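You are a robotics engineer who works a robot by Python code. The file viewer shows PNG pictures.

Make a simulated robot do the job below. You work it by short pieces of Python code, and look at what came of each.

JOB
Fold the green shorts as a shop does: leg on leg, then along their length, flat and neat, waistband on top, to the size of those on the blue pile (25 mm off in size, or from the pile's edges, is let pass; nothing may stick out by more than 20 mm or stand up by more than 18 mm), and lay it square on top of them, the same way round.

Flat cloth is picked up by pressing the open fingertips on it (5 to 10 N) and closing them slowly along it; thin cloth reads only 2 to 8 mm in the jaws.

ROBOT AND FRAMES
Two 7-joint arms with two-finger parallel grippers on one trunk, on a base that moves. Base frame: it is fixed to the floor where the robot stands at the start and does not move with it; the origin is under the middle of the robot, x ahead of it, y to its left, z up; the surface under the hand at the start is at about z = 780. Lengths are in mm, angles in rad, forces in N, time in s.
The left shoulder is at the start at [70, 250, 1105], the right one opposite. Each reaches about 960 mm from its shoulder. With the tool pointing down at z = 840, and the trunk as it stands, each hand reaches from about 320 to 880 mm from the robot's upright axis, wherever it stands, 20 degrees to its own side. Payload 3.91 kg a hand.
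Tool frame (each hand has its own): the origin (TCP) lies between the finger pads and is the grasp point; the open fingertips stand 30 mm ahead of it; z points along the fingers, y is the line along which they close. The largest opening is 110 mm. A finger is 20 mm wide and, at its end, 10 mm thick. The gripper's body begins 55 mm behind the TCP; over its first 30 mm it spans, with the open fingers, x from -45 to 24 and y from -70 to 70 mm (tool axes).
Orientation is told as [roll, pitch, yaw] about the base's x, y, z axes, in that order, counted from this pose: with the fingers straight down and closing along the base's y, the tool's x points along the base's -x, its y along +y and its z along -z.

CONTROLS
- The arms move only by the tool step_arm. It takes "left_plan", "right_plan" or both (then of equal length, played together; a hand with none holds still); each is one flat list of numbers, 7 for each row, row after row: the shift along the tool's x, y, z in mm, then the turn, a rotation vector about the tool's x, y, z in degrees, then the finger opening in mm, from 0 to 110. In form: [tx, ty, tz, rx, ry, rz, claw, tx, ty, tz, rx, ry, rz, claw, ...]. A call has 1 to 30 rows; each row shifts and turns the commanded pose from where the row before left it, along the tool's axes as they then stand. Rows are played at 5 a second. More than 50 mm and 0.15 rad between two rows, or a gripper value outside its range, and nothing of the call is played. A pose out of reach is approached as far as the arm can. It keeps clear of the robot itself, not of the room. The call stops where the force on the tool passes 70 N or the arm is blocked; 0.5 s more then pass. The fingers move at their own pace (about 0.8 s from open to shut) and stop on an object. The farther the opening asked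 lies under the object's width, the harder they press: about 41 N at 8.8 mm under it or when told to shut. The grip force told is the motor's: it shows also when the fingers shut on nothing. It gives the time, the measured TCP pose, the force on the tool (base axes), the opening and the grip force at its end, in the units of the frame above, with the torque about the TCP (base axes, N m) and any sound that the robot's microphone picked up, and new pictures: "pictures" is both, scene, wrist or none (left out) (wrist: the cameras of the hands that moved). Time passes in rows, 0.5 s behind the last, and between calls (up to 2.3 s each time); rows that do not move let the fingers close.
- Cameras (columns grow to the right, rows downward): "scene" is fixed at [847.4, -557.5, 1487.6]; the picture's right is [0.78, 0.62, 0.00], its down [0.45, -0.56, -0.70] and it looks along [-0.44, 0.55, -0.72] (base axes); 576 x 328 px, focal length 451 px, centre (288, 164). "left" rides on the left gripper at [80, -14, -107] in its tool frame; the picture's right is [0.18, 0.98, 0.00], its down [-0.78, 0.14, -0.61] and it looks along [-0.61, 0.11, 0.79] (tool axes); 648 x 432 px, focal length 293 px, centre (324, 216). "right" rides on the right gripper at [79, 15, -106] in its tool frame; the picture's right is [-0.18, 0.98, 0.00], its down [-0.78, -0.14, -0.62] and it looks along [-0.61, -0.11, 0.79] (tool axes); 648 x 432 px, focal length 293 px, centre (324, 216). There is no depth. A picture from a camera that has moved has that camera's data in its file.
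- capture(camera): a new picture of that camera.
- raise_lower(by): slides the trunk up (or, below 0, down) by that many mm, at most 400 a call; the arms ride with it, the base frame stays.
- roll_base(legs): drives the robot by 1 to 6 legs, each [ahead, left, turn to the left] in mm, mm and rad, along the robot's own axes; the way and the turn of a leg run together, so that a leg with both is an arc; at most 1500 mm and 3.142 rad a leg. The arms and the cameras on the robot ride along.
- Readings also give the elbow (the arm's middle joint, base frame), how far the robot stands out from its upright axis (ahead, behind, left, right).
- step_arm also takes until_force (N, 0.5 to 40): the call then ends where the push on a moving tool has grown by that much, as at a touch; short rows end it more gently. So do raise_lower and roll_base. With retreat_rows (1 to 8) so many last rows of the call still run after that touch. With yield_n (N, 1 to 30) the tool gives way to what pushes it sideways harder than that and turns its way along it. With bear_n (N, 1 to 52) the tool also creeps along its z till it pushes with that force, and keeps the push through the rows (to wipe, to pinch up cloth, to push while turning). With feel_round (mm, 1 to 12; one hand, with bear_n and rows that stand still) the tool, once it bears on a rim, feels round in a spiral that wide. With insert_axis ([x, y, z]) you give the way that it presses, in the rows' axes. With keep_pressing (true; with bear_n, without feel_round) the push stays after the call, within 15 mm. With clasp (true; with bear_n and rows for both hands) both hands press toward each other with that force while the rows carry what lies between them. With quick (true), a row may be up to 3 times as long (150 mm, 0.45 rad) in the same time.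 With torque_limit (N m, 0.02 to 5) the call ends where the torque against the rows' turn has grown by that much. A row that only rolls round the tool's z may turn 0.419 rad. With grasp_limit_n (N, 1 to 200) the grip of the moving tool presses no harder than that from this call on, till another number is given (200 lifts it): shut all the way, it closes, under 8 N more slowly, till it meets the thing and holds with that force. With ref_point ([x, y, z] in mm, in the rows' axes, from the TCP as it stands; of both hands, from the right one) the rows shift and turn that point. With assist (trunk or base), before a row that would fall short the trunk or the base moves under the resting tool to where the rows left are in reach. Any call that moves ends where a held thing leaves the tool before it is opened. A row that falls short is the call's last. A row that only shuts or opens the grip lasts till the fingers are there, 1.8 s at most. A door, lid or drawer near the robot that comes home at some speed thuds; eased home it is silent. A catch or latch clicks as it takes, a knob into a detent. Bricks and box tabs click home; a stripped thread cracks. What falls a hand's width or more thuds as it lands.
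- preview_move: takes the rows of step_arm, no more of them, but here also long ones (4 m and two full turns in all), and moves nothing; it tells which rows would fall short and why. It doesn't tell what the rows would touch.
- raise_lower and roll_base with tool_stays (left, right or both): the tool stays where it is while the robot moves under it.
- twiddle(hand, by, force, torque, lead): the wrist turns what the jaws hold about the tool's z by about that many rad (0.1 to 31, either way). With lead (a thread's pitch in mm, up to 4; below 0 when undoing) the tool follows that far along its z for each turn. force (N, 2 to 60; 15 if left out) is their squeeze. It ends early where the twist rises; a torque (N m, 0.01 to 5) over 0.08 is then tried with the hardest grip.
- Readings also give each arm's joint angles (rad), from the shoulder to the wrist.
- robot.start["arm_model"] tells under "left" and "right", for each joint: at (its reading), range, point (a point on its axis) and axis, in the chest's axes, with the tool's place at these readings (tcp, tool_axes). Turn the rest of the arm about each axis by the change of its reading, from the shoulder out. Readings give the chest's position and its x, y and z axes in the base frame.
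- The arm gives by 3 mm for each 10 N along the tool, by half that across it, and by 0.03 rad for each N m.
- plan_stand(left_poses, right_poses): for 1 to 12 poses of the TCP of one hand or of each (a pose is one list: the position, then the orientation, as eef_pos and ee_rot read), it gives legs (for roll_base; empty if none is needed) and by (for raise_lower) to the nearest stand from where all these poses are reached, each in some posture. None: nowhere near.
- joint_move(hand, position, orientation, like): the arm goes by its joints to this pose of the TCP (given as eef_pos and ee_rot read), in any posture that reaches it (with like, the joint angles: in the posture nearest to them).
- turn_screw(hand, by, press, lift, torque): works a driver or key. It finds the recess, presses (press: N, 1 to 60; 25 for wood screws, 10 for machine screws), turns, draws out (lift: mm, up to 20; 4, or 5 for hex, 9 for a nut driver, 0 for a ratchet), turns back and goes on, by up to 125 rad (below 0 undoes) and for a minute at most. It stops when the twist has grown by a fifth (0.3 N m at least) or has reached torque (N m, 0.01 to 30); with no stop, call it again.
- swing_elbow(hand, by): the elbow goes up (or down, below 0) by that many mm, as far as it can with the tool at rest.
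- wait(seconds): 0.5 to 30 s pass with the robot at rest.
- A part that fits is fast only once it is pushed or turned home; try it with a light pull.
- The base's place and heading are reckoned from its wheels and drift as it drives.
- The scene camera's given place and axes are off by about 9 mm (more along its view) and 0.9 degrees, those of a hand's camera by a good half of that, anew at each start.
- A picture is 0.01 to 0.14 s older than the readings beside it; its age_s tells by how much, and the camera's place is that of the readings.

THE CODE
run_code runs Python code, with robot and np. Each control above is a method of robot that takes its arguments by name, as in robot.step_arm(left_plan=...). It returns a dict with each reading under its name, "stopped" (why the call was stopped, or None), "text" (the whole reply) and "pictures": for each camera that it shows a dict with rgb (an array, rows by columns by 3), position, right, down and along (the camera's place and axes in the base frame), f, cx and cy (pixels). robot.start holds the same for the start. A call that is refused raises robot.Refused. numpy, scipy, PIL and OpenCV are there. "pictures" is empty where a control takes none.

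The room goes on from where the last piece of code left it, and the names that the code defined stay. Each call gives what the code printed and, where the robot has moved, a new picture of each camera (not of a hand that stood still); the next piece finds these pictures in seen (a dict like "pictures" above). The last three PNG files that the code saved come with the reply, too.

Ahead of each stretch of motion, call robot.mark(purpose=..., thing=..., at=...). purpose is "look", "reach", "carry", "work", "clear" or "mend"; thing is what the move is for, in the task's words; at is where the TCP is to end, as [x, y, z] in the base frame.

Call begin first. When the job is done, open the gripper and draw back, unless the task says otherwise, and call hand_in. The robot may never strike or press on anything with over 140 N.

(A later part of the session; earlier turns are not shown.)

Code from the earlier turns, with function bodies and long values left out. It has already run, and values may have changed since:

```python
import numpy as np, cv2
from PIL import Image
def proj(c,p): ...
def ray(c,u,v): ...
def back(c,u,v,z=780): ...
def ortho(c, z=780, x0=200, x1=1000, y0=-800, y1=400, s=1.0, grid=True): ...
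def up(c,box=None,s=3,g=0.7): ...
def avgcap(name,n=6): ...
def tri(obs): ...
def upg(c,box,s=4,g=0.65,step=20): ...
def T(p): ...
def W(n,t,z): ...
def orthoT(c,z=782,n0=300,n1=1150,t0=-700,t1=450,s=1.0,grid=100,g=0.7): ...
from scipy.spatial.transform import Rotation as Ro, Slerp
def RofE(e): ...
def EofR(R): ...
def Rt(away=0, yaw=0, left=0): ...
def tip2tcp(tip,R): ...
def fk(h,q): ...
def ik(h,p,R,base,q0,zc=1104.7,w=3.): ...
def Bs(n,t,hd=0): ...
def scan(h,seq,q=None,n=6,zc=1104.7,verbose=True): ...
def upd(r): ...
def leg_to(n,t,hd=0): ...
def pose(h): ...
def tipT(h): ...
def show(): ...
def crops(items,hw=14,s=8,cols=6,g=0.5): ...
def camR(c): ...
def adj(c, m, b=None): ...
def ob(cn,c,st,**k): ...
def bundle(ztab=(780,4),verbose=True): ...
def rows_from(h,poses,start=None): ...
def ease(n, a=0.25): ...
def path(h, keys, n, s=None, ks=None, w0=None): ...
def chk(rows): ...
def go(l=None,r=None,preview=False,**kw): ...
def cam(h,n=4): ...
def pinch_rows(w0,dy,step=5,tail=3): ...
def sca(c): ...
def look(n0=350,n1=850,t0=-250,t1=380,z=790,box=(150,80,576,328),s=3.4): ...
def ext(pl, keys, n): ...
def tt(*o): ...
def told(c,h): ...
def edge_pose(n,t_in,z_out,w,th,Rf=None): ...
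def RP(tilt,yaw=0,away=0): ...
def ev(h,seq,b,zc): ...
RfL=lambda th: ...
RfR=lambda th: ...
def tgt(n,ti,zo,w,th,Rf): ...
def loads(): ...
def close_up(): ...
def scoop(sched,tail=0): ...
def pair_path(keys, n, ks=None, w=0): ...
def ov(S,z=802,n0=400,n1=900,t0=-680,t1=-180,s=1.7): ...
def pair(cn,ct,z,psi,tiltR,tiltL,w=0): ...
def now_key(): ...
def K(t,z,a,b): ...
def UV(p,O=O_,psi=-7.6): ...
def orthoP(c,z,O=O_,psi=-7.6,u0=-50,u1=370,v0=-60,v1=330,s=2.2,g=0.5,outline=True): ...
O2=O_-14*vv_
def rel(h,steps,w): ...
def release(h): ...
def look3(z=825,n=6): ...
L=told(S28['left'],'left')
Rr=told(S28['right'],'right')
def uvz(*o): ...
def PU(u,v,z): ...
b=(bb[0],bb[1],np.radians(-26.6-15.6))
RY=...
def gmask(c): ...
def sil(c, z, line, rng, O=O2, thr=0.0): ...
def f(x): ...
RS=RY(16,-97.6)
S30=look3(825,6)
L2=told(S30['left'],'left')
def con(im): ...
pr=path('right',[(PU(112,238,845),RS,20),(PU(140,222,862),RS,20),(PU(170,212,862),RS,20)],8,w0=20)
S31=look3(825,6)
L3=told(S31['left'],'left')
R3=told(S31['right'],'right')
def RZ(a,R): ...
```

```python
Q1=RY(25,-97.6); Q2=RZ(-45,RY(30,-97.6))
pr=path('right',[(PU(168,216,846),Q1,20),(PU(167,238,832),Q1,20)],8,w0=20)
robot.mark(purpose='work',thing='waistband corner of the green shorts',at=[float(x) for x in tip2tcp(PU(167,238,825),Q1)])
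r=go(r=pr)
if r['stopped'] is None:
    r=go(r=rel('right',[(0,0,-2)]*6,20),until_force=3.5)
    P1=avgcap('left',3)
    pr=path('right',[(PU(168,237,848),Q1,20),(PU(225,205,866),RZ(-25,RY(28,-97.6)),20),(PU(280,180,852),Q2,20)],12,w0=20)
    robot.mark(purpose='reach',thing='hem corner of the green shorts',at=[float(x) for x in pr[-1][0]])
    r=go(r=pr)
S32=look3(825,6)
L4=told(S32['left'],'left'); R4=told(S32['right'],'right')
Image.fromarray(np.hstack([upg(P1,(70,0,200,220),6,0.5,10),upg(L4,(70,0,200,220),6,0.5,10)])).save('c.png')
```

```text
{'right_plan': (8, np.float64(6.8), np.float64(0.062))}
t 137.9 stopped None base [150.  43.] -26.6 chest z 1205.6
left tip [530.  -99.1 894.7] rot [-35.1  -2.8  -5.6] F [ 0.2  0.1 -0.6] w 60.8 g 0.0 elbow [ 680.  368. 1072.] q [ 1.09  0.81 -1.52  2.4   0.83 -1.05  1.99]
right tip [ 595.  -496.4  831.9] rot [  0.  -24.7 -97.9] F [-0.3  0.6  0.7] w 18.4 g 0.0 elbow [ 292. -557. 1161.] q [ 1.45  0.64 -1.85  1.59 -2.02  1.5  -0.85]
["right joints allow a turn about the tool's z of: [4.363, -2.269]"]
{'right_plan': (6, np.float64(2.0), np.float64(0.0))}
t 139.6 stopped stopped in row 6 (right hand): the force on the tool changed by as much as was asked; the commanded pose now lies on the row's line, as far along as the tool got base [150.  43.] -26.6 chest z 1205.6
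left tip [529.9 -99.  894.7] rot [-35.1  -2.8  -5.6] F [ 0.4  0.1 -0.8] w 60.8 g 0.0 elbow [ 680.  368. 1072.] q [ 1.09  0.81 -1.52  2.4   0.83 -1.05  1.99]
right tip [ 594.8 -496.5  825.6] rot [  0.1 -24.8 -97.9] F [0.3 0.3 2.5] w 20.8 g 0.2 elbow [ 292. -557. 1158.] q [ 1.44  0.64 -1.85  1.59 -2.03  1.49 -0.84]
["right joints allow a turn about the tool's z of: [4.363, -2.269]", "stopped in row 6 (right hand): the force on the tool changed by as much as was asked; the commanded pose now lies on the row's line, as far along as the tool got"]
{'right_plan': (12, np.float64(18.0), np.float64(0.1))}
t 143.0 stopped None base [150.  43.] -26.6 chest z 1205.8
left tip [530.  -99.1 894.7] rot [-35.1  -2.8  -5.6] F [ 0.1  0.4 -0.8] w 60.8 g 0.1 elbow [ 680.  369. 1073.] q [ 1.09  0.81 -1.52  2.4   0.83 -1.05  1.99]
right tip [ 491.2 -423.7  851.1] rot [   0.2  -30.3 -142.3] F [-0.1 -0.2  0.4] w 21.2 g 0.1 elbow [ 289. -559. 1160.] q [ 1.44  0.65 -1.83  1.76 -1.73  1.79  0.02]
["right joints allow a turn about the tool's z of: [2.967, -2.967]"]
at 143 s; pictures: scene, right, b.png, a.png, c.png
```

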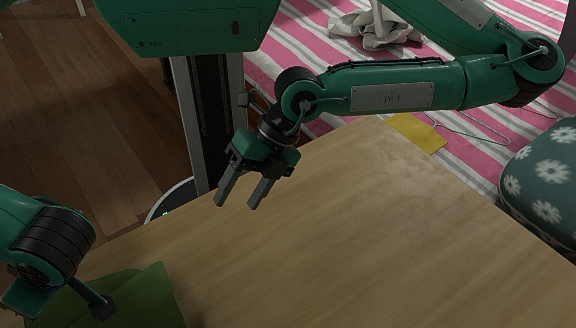

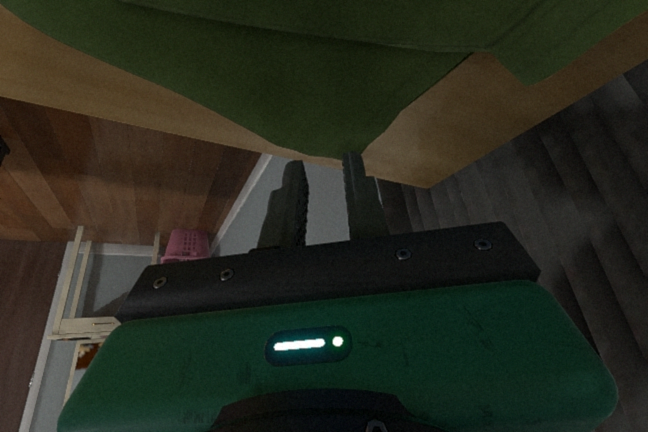

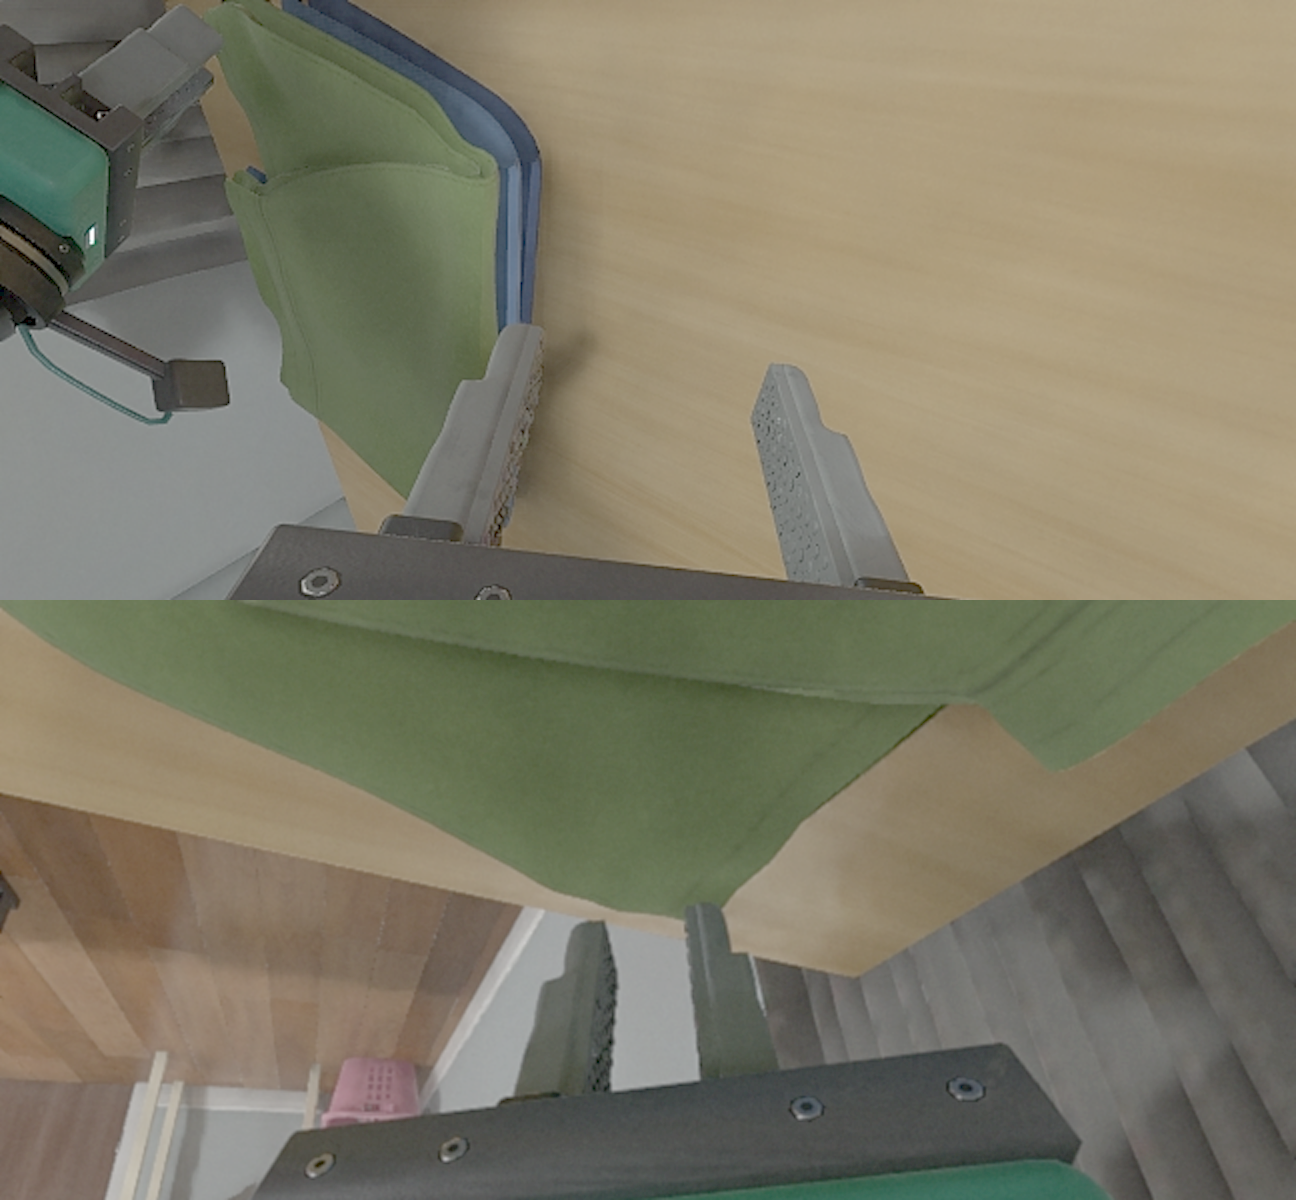

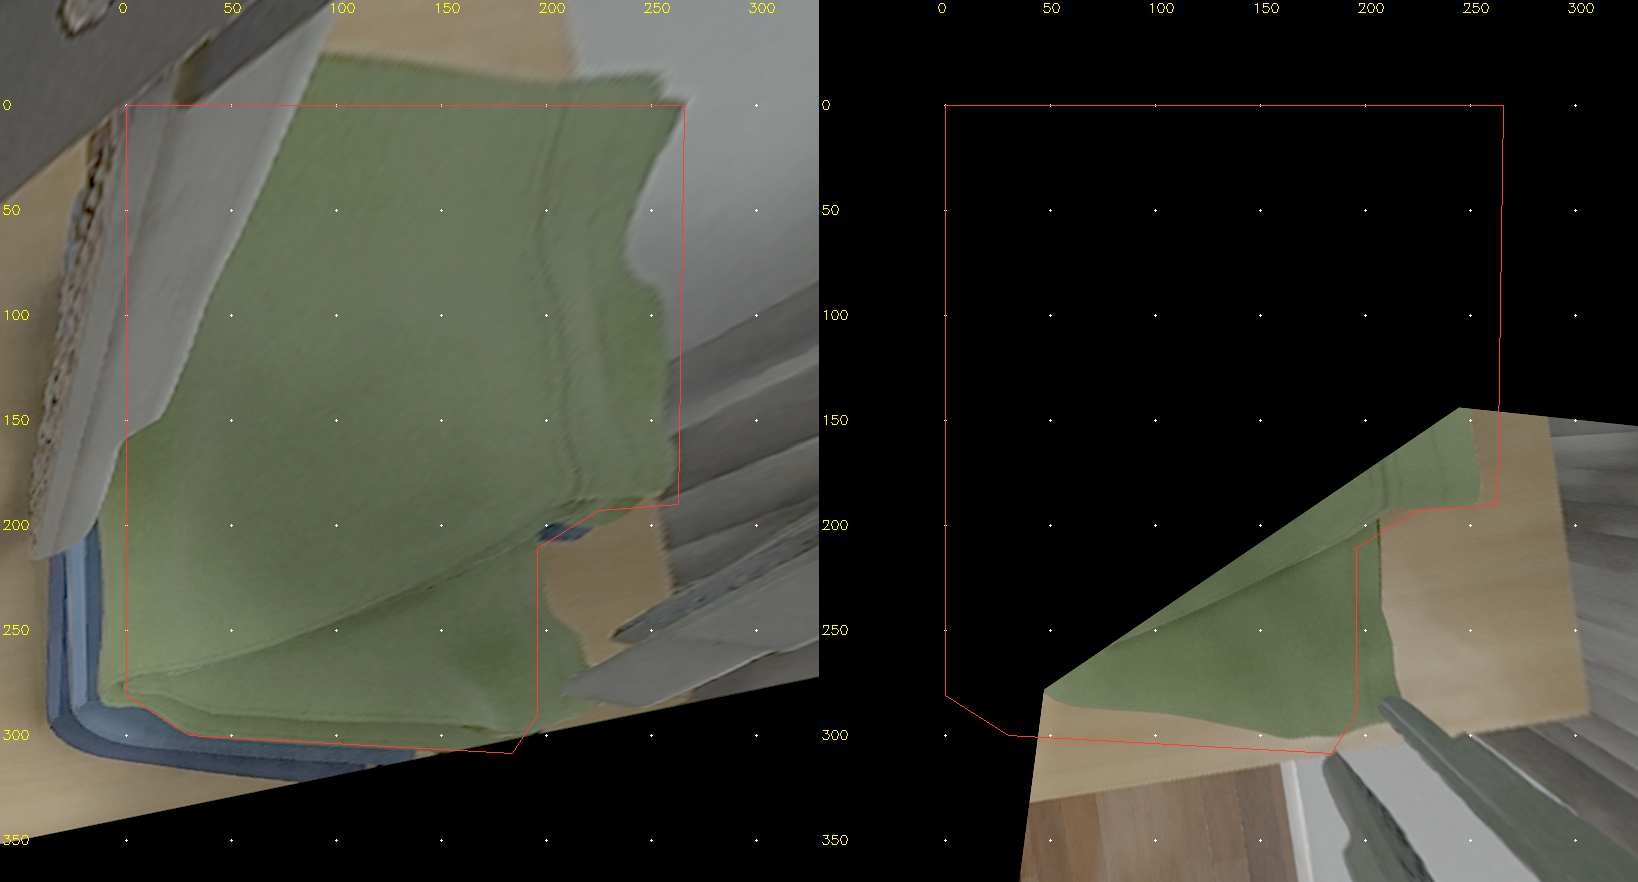

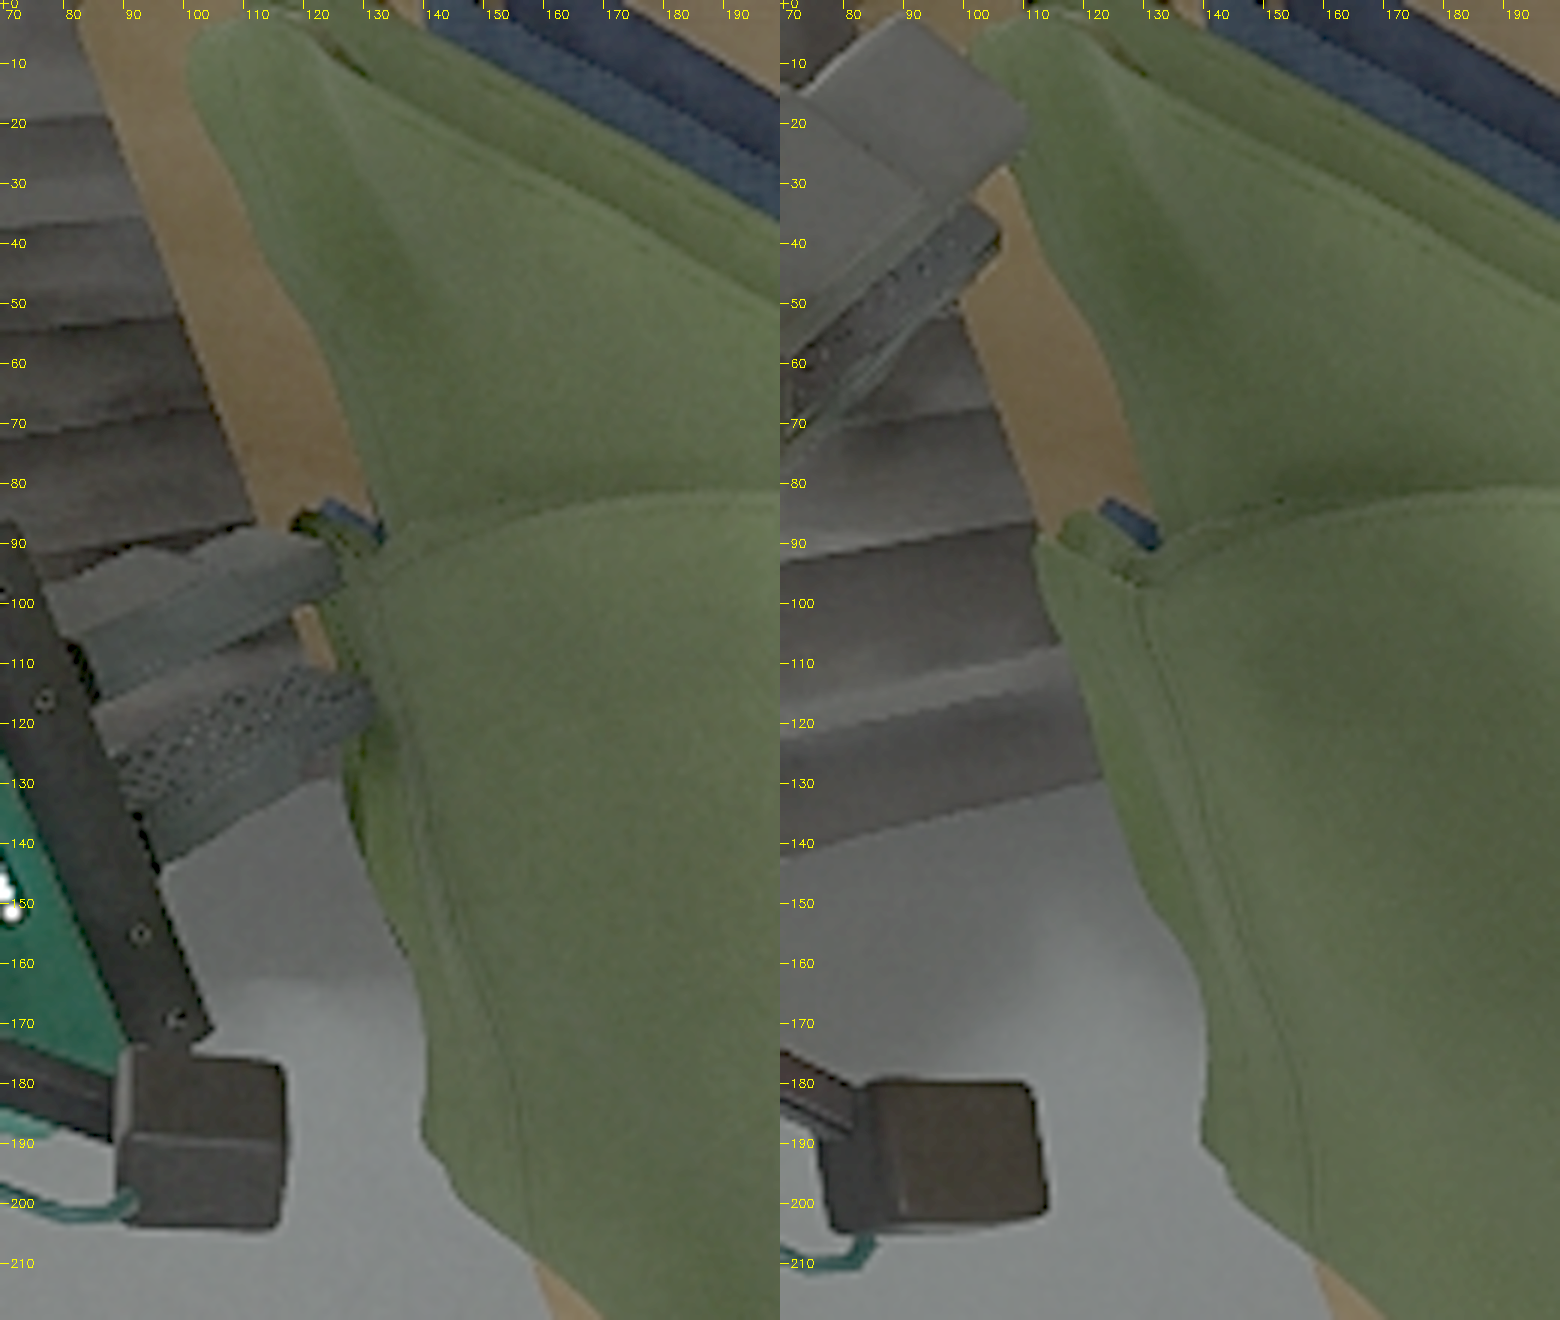

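```python
pr=path('right',[(PU(281,184,834),Q2,20)],4,w0=20)
robot.mark(purpose='work',thing='hem corner of the green shorts',at=[float(x) for x in tip2tcp(PU(281,184,824),Q2)])
pr=pr+[(pr[-1][0]+np.array([0,0,-2.*k]),Q2,20) for k in range(1,10)]
r=go(r=pr,until_force=3.5)
P1=avgcap('left',3); P2=avgcap('right',3)
Image.fromarray(np.hstack([upg(P1,(60,0,200,120),6,0.5,10),up(P2,(200,60,440,240),4,0.5)])).save('c.png')
```

```text
{'right_plan': (13, np.float64(5.3), np.float64(0.003))}
t 145.8 stopped stopped in row 12 (right hand): the force on the tool changed by as much as was asked; the commanded pose now lies on the row's line, as far along as the tool got base [150.  43.] -26.6 chest z 1205.8
left tip [530.  -99.1 894.7] rot [-35.1  -2.8  -5.6] F [ 0.2 -0.2 -0.6] w 60.8 g 0.1 elbow [ 680.  368. 1072.] q [ 1.09  0.81 -1.52  2.4   0.83 -1.05  1.99]
right tip [ 488.7 -427.3  824.4] rot [  -0.2  -30.1 -142.7] F [ 0.1 -0.5  2. ] w 18.4 g 0.7 elbow [ 288. -557. 1146.] q [ 1.4   0.65 -1.84  1.72 -1.76  1.75  0.01]
["right joints allow a turn about the tool's z of: [2.967, -2.967]", "stopped in row 12 (right hand): the force on the tool changed by as much as was asked; the commanded pose now lies on the row's line, as far along as the tool got"]
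at 146 s; pictures: scene, right, c.png
```

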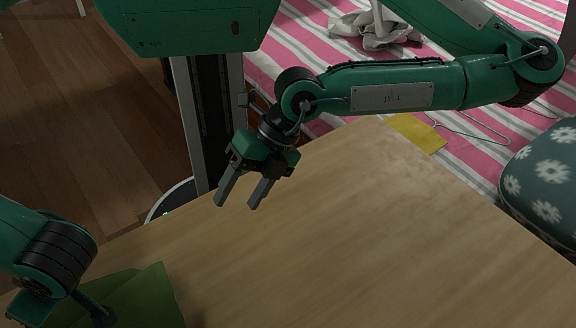

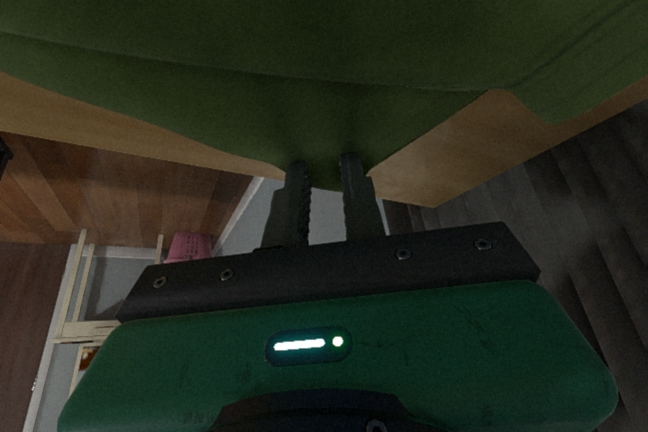

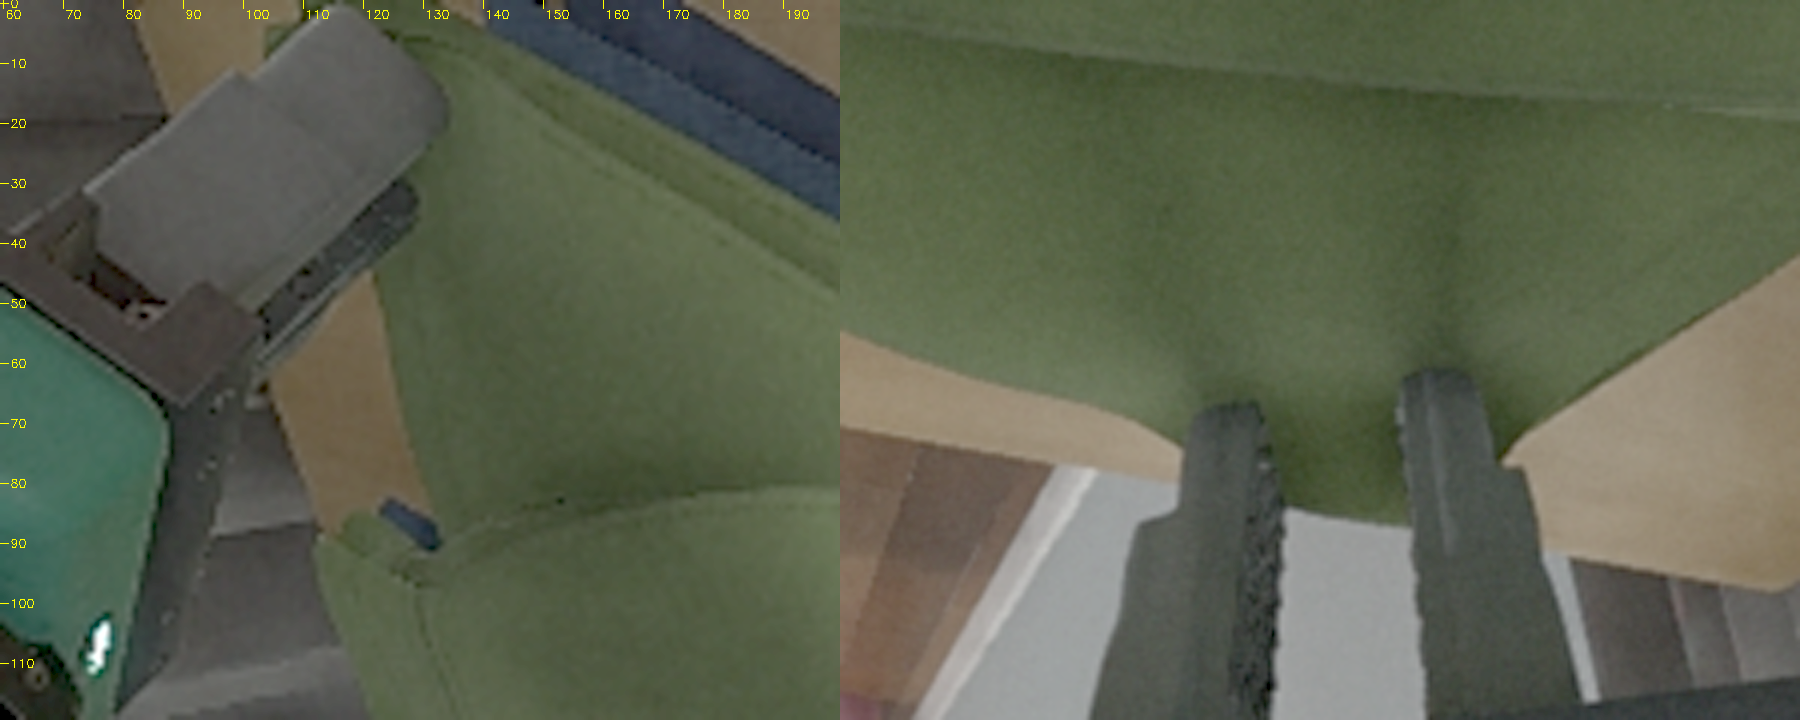

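```python
Q3=RY(0,-187.6)
pr=path('right',[(PU(279,182,848),Q2,20),(PU(170,120,885),RZ(-20,RZ(-45,RY(15,-97.6))),45),(PU(20,48,880),Q3,60)],15,w0=20)
go(r=pr,preview=True)
robot.mark(purpose='reach',thing='fold of the green shorts',at=[float(x) for x in pr[-1][0]])
r=go(r=pr)
S33=look3(825,6)
L5=told(S33['left'],'left'); R5=told(S33['right'],'right')
Image.fromarray(upg(L5,(70,0,290,260),5,0.5,10)).save('c.png')
```

```text
{'right_plan': (15, np.float64(30.7), np.float64(0.087))}
every row is in reach
{'right_plan': (15, np.float64(30.7), np.float64(0.087))}
t 149.4 stopped None base [150.  43.] -26.6 chest z 1205.9
left tip [530.2 -98.7 894.8] rot [-35.1  -2.8  -5.6] F [ 0.2  0.3 -0.7] w 60.8 g 0.1 elbow [ 680.  368. 1073.] q [ 1.09  0.81 -1.52  2.4   0.83 -1.05  2.  ]
right tip [ 766.  -327.4  879.7] rot [1.000e-01 0.000e+00 1.723e+02] F [-0.2 -0.9 -0.5] w 58.4 g 0.0 elbow [ 415. -449. 1143.] q [ 1.41  0.23 -1.57  1.09 -1.7   1.46  0.53]
["right joints allow a turn about the tool's z of: [2.443, -3.491]"]
at 149 s; pictures: scene, right, b.png, a.png, c.png
```

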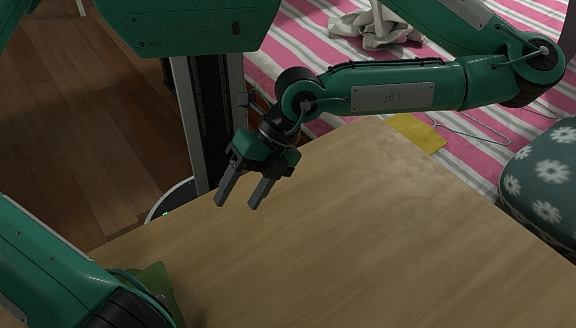

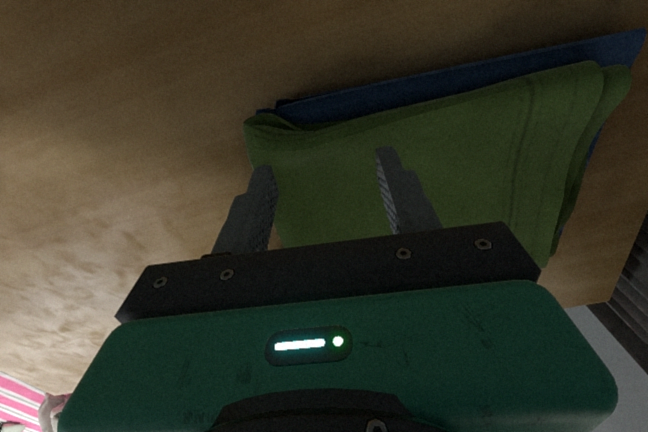

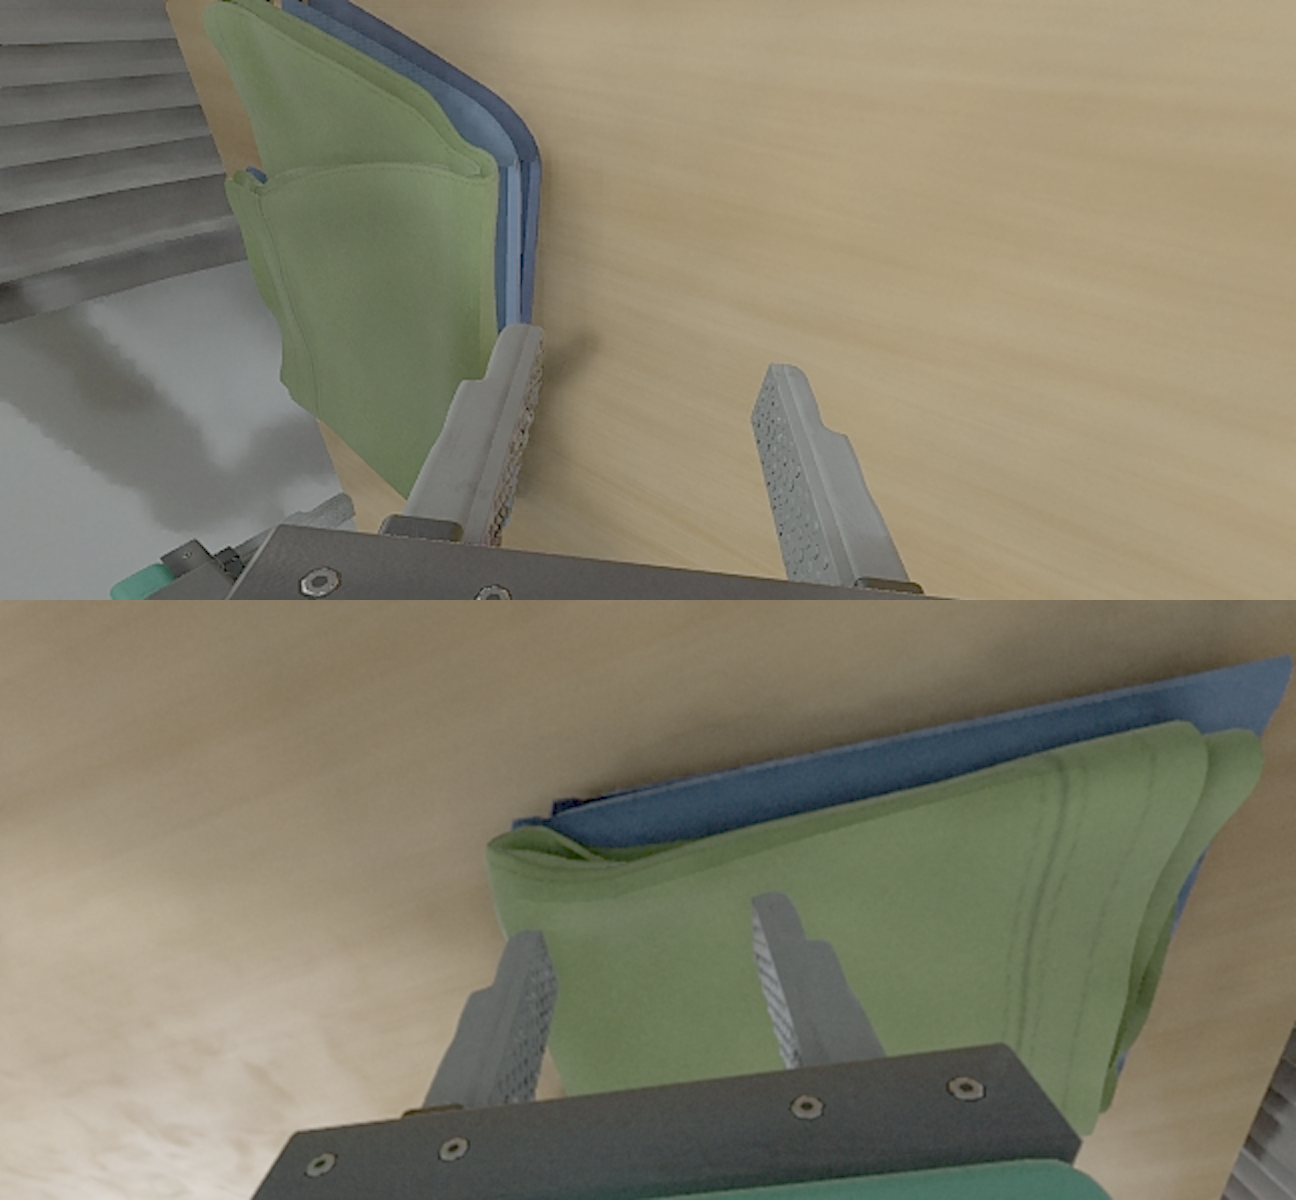

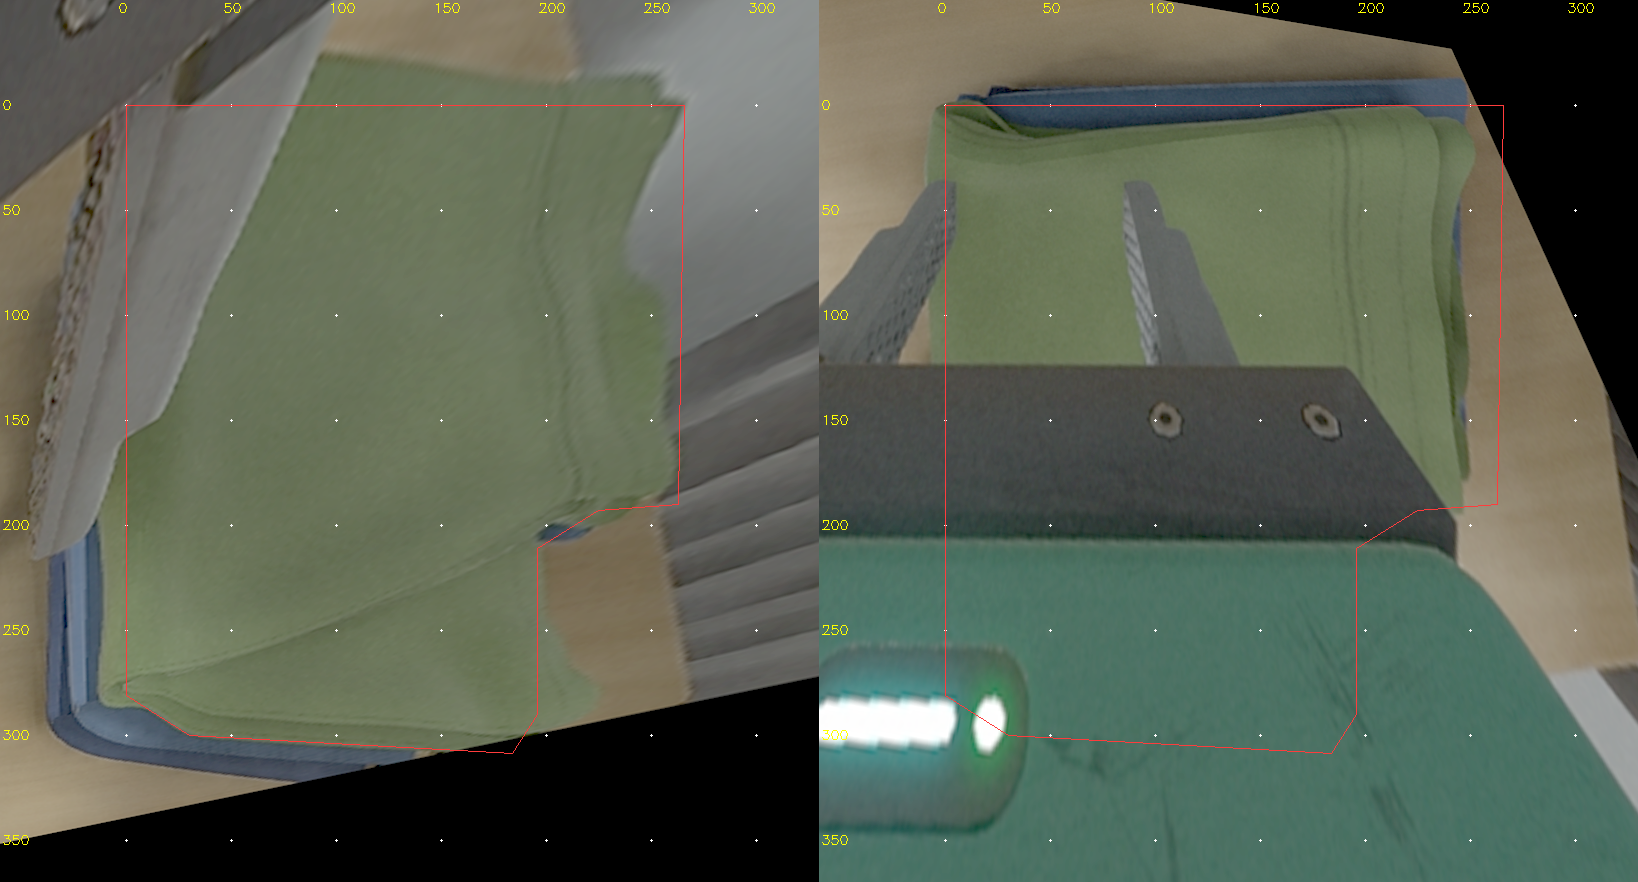

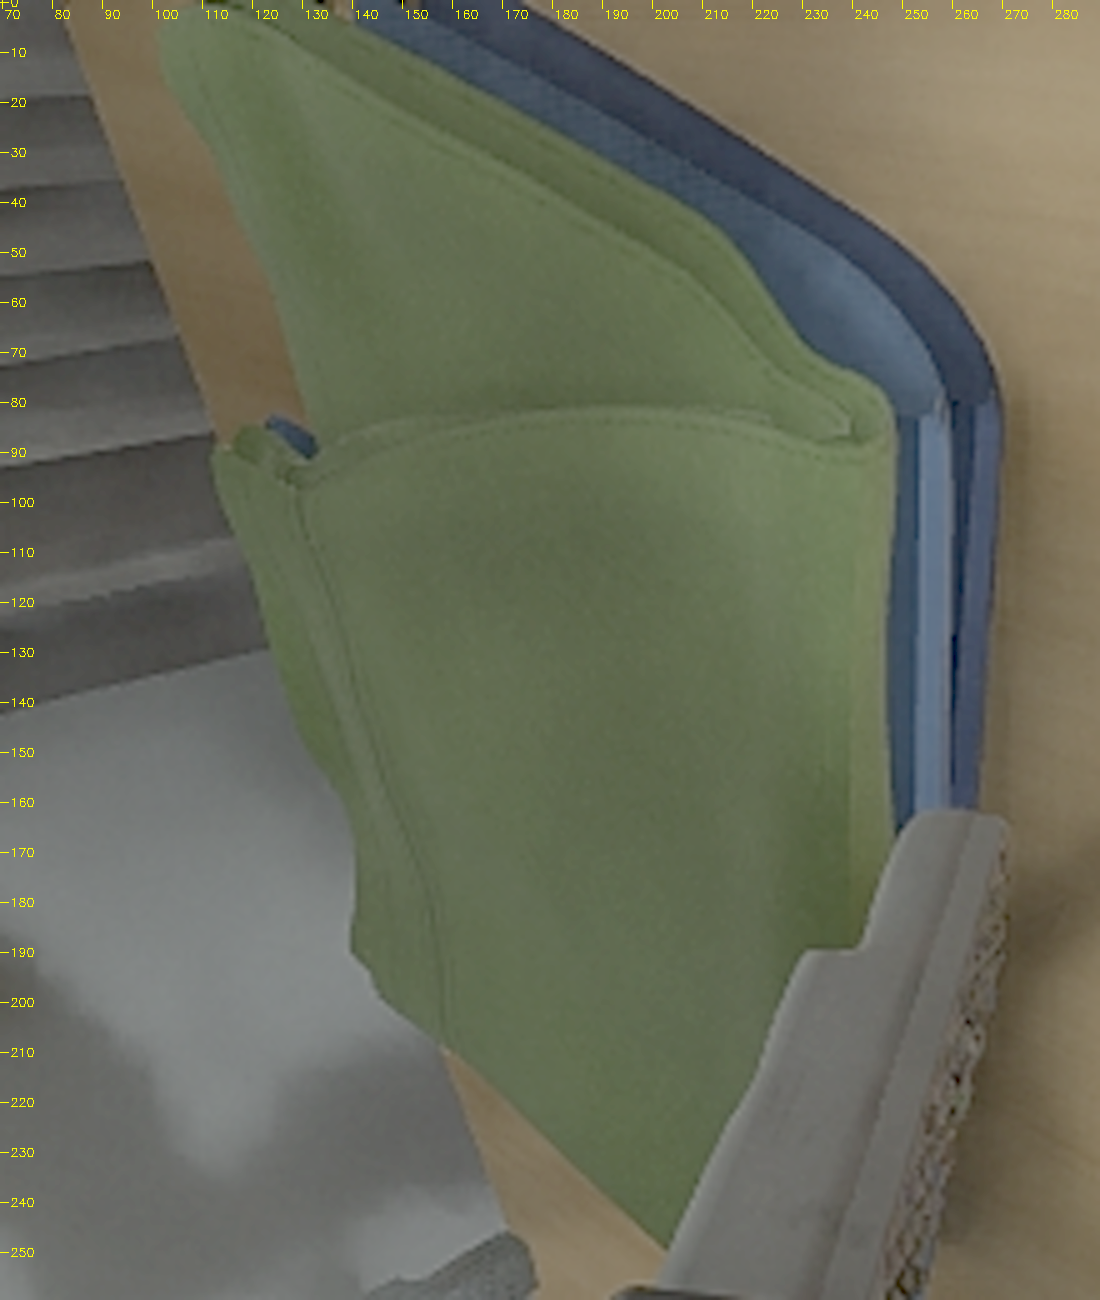

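```python
print(UV(T(np.array(R5['position'])),O2))
Image.fromarray(upg(R5,(230,60,450,200),7,0.4,10)).save('a.png')
Image.fromarray(upg(R5,(450,20,648,280),5,0.4,10)).save('b.png')
Image.fromarray(np.vstack([np.hstack([con(orthoP(c,z,O2,u0=-30,u1=70,v0=-30,v1=280,s=1.8,g=0.45,outline=False)) for z in (813,830,842)]) for c in (Rr,R5,L5,L)])).save('c.png')
```

```text
[ -60.   61. 1028.]
at 149 s; pictures: a.png, b.png, c.png
```

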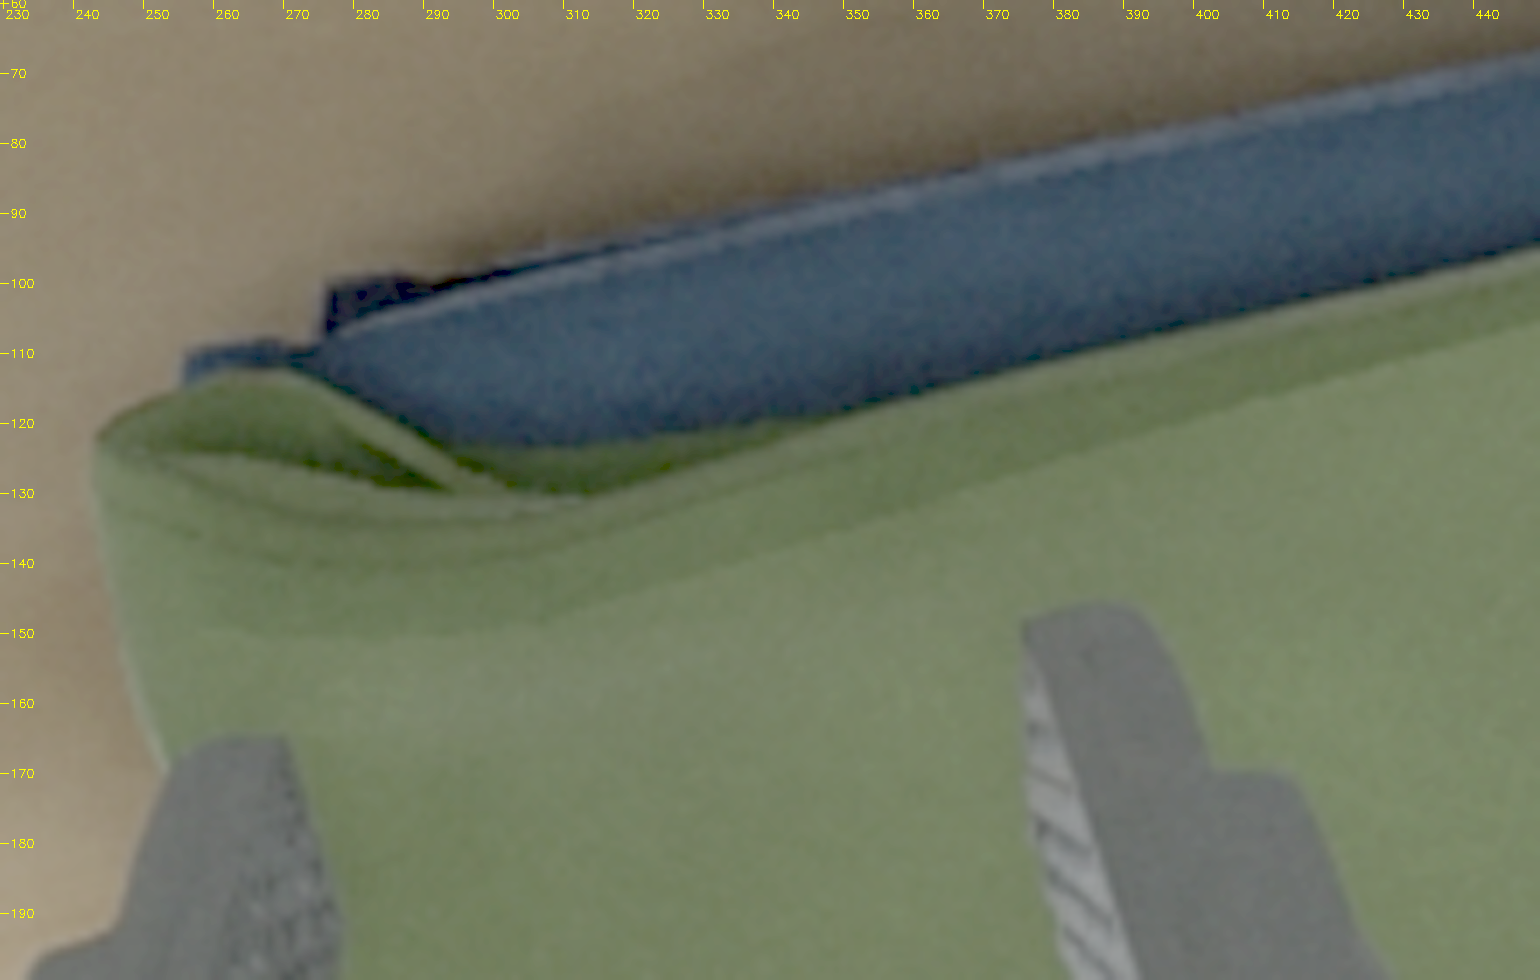

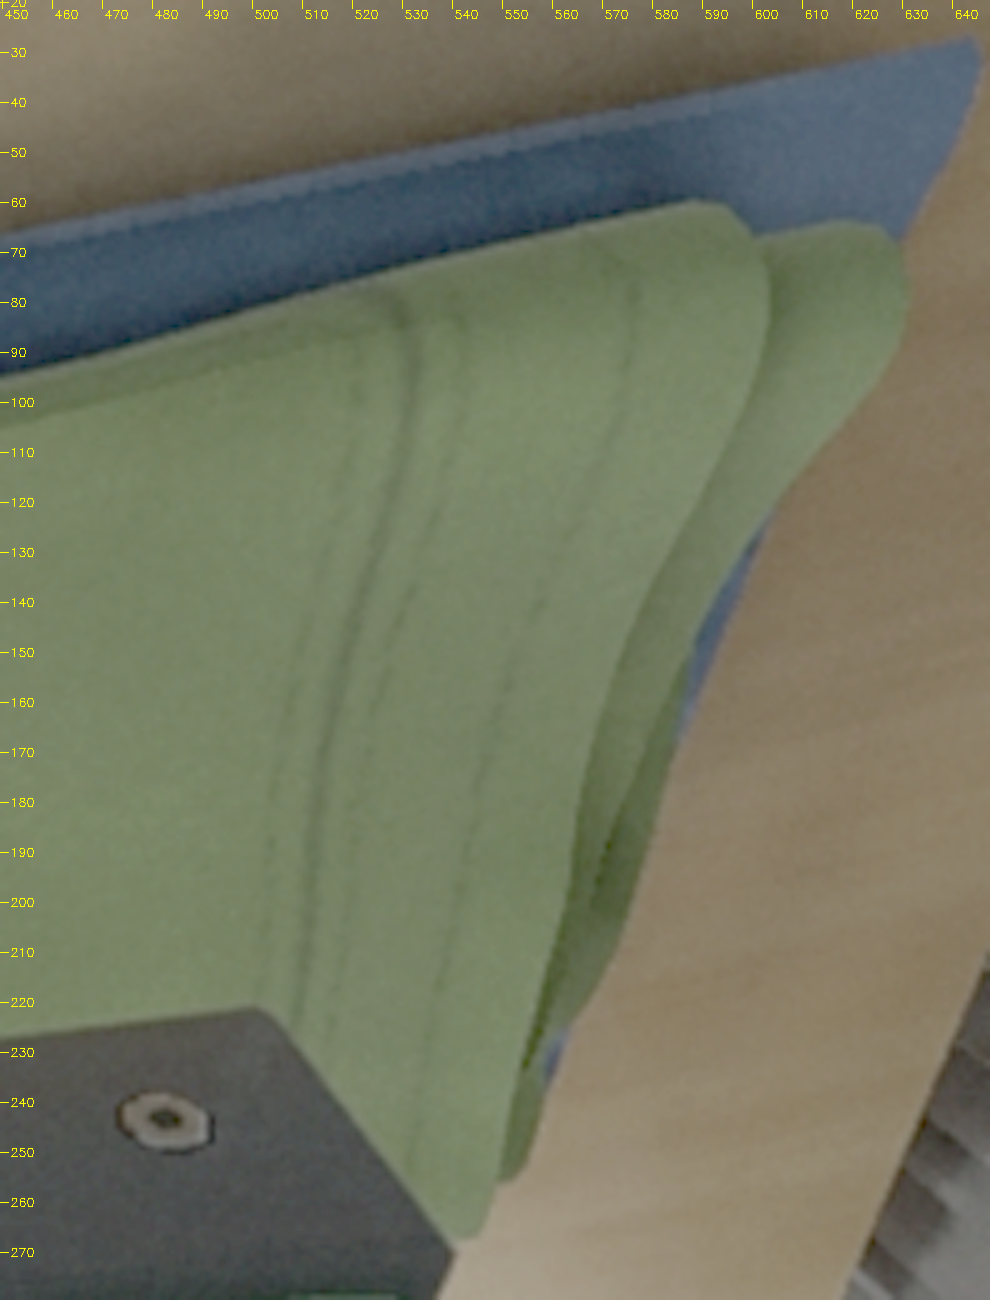

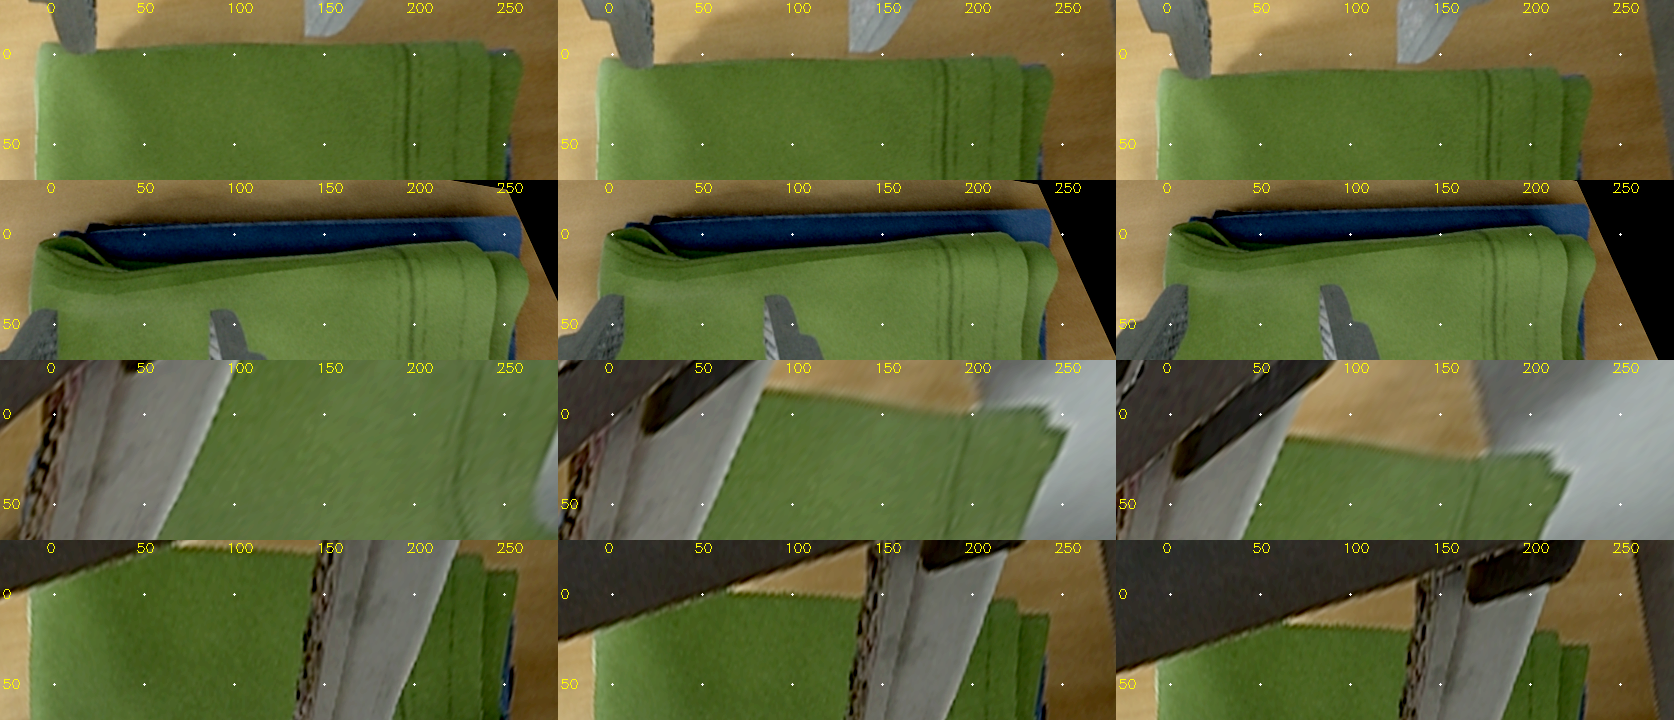

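```python
pr=path('right',[(PU(20,44,846),Q3,38)],5,w0=60)
robot.mark(purpose='work',thing='fold of the green shorts',at=[float(x) for x in tip2tcp(PU(20,44,826),Q3)])
pr=pr+[(pr[-1][0]+np.array([0,0,-3.*k]),Q3,38) for k in range(1,10)]
r=go(r=pr,until_force=5)
P2=avgcap('right',3); P1=avgcap('left',3)
Image.fromarray(up(P2,(100,0,648,260),3,0.45)).save('c.png')
```

```text
{'right_plan': (14, np.float64(8.3), np.float64(0.001))}
t 153.2 stopped stopped in row 14 (right hand): the force on the tool changed by as much as was asked; the commanded pose now lies on the row's line, as far along as the tool got base [150.  43.] -26.6 chest z 1205.9
left tip [530.1 -98.7 894.9] rot [-35.2  -2.8  -5.6] F [ 0.5  0.2 -0.5] w 60.8 g 0.1 elbow [ 680.  368. 1072.] q [ 1.09  0.81 -1.52  2.4   0.83 -1.05  2.  ]
right tip [ 766.6 -322.2  825. ] rot [ -0.3   0.  172.3] F [ 0.2 -0.4  2.9] w 38.0 g 0.2 elbow [ 417. -437. 1115.] q [ 1.34  0.2  -1.59  1.03 -1.73  1.39  0.51]
["right joints allow a turn about the tool's z of: [2.443, -3.491]", "stopped in row 14 (right hand): the force on the tool changed by as much as was asked; the commanded pose now lies on the row's line, as far along as the tool got"]
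at 153 s; pictures: scene, right, c.png
```

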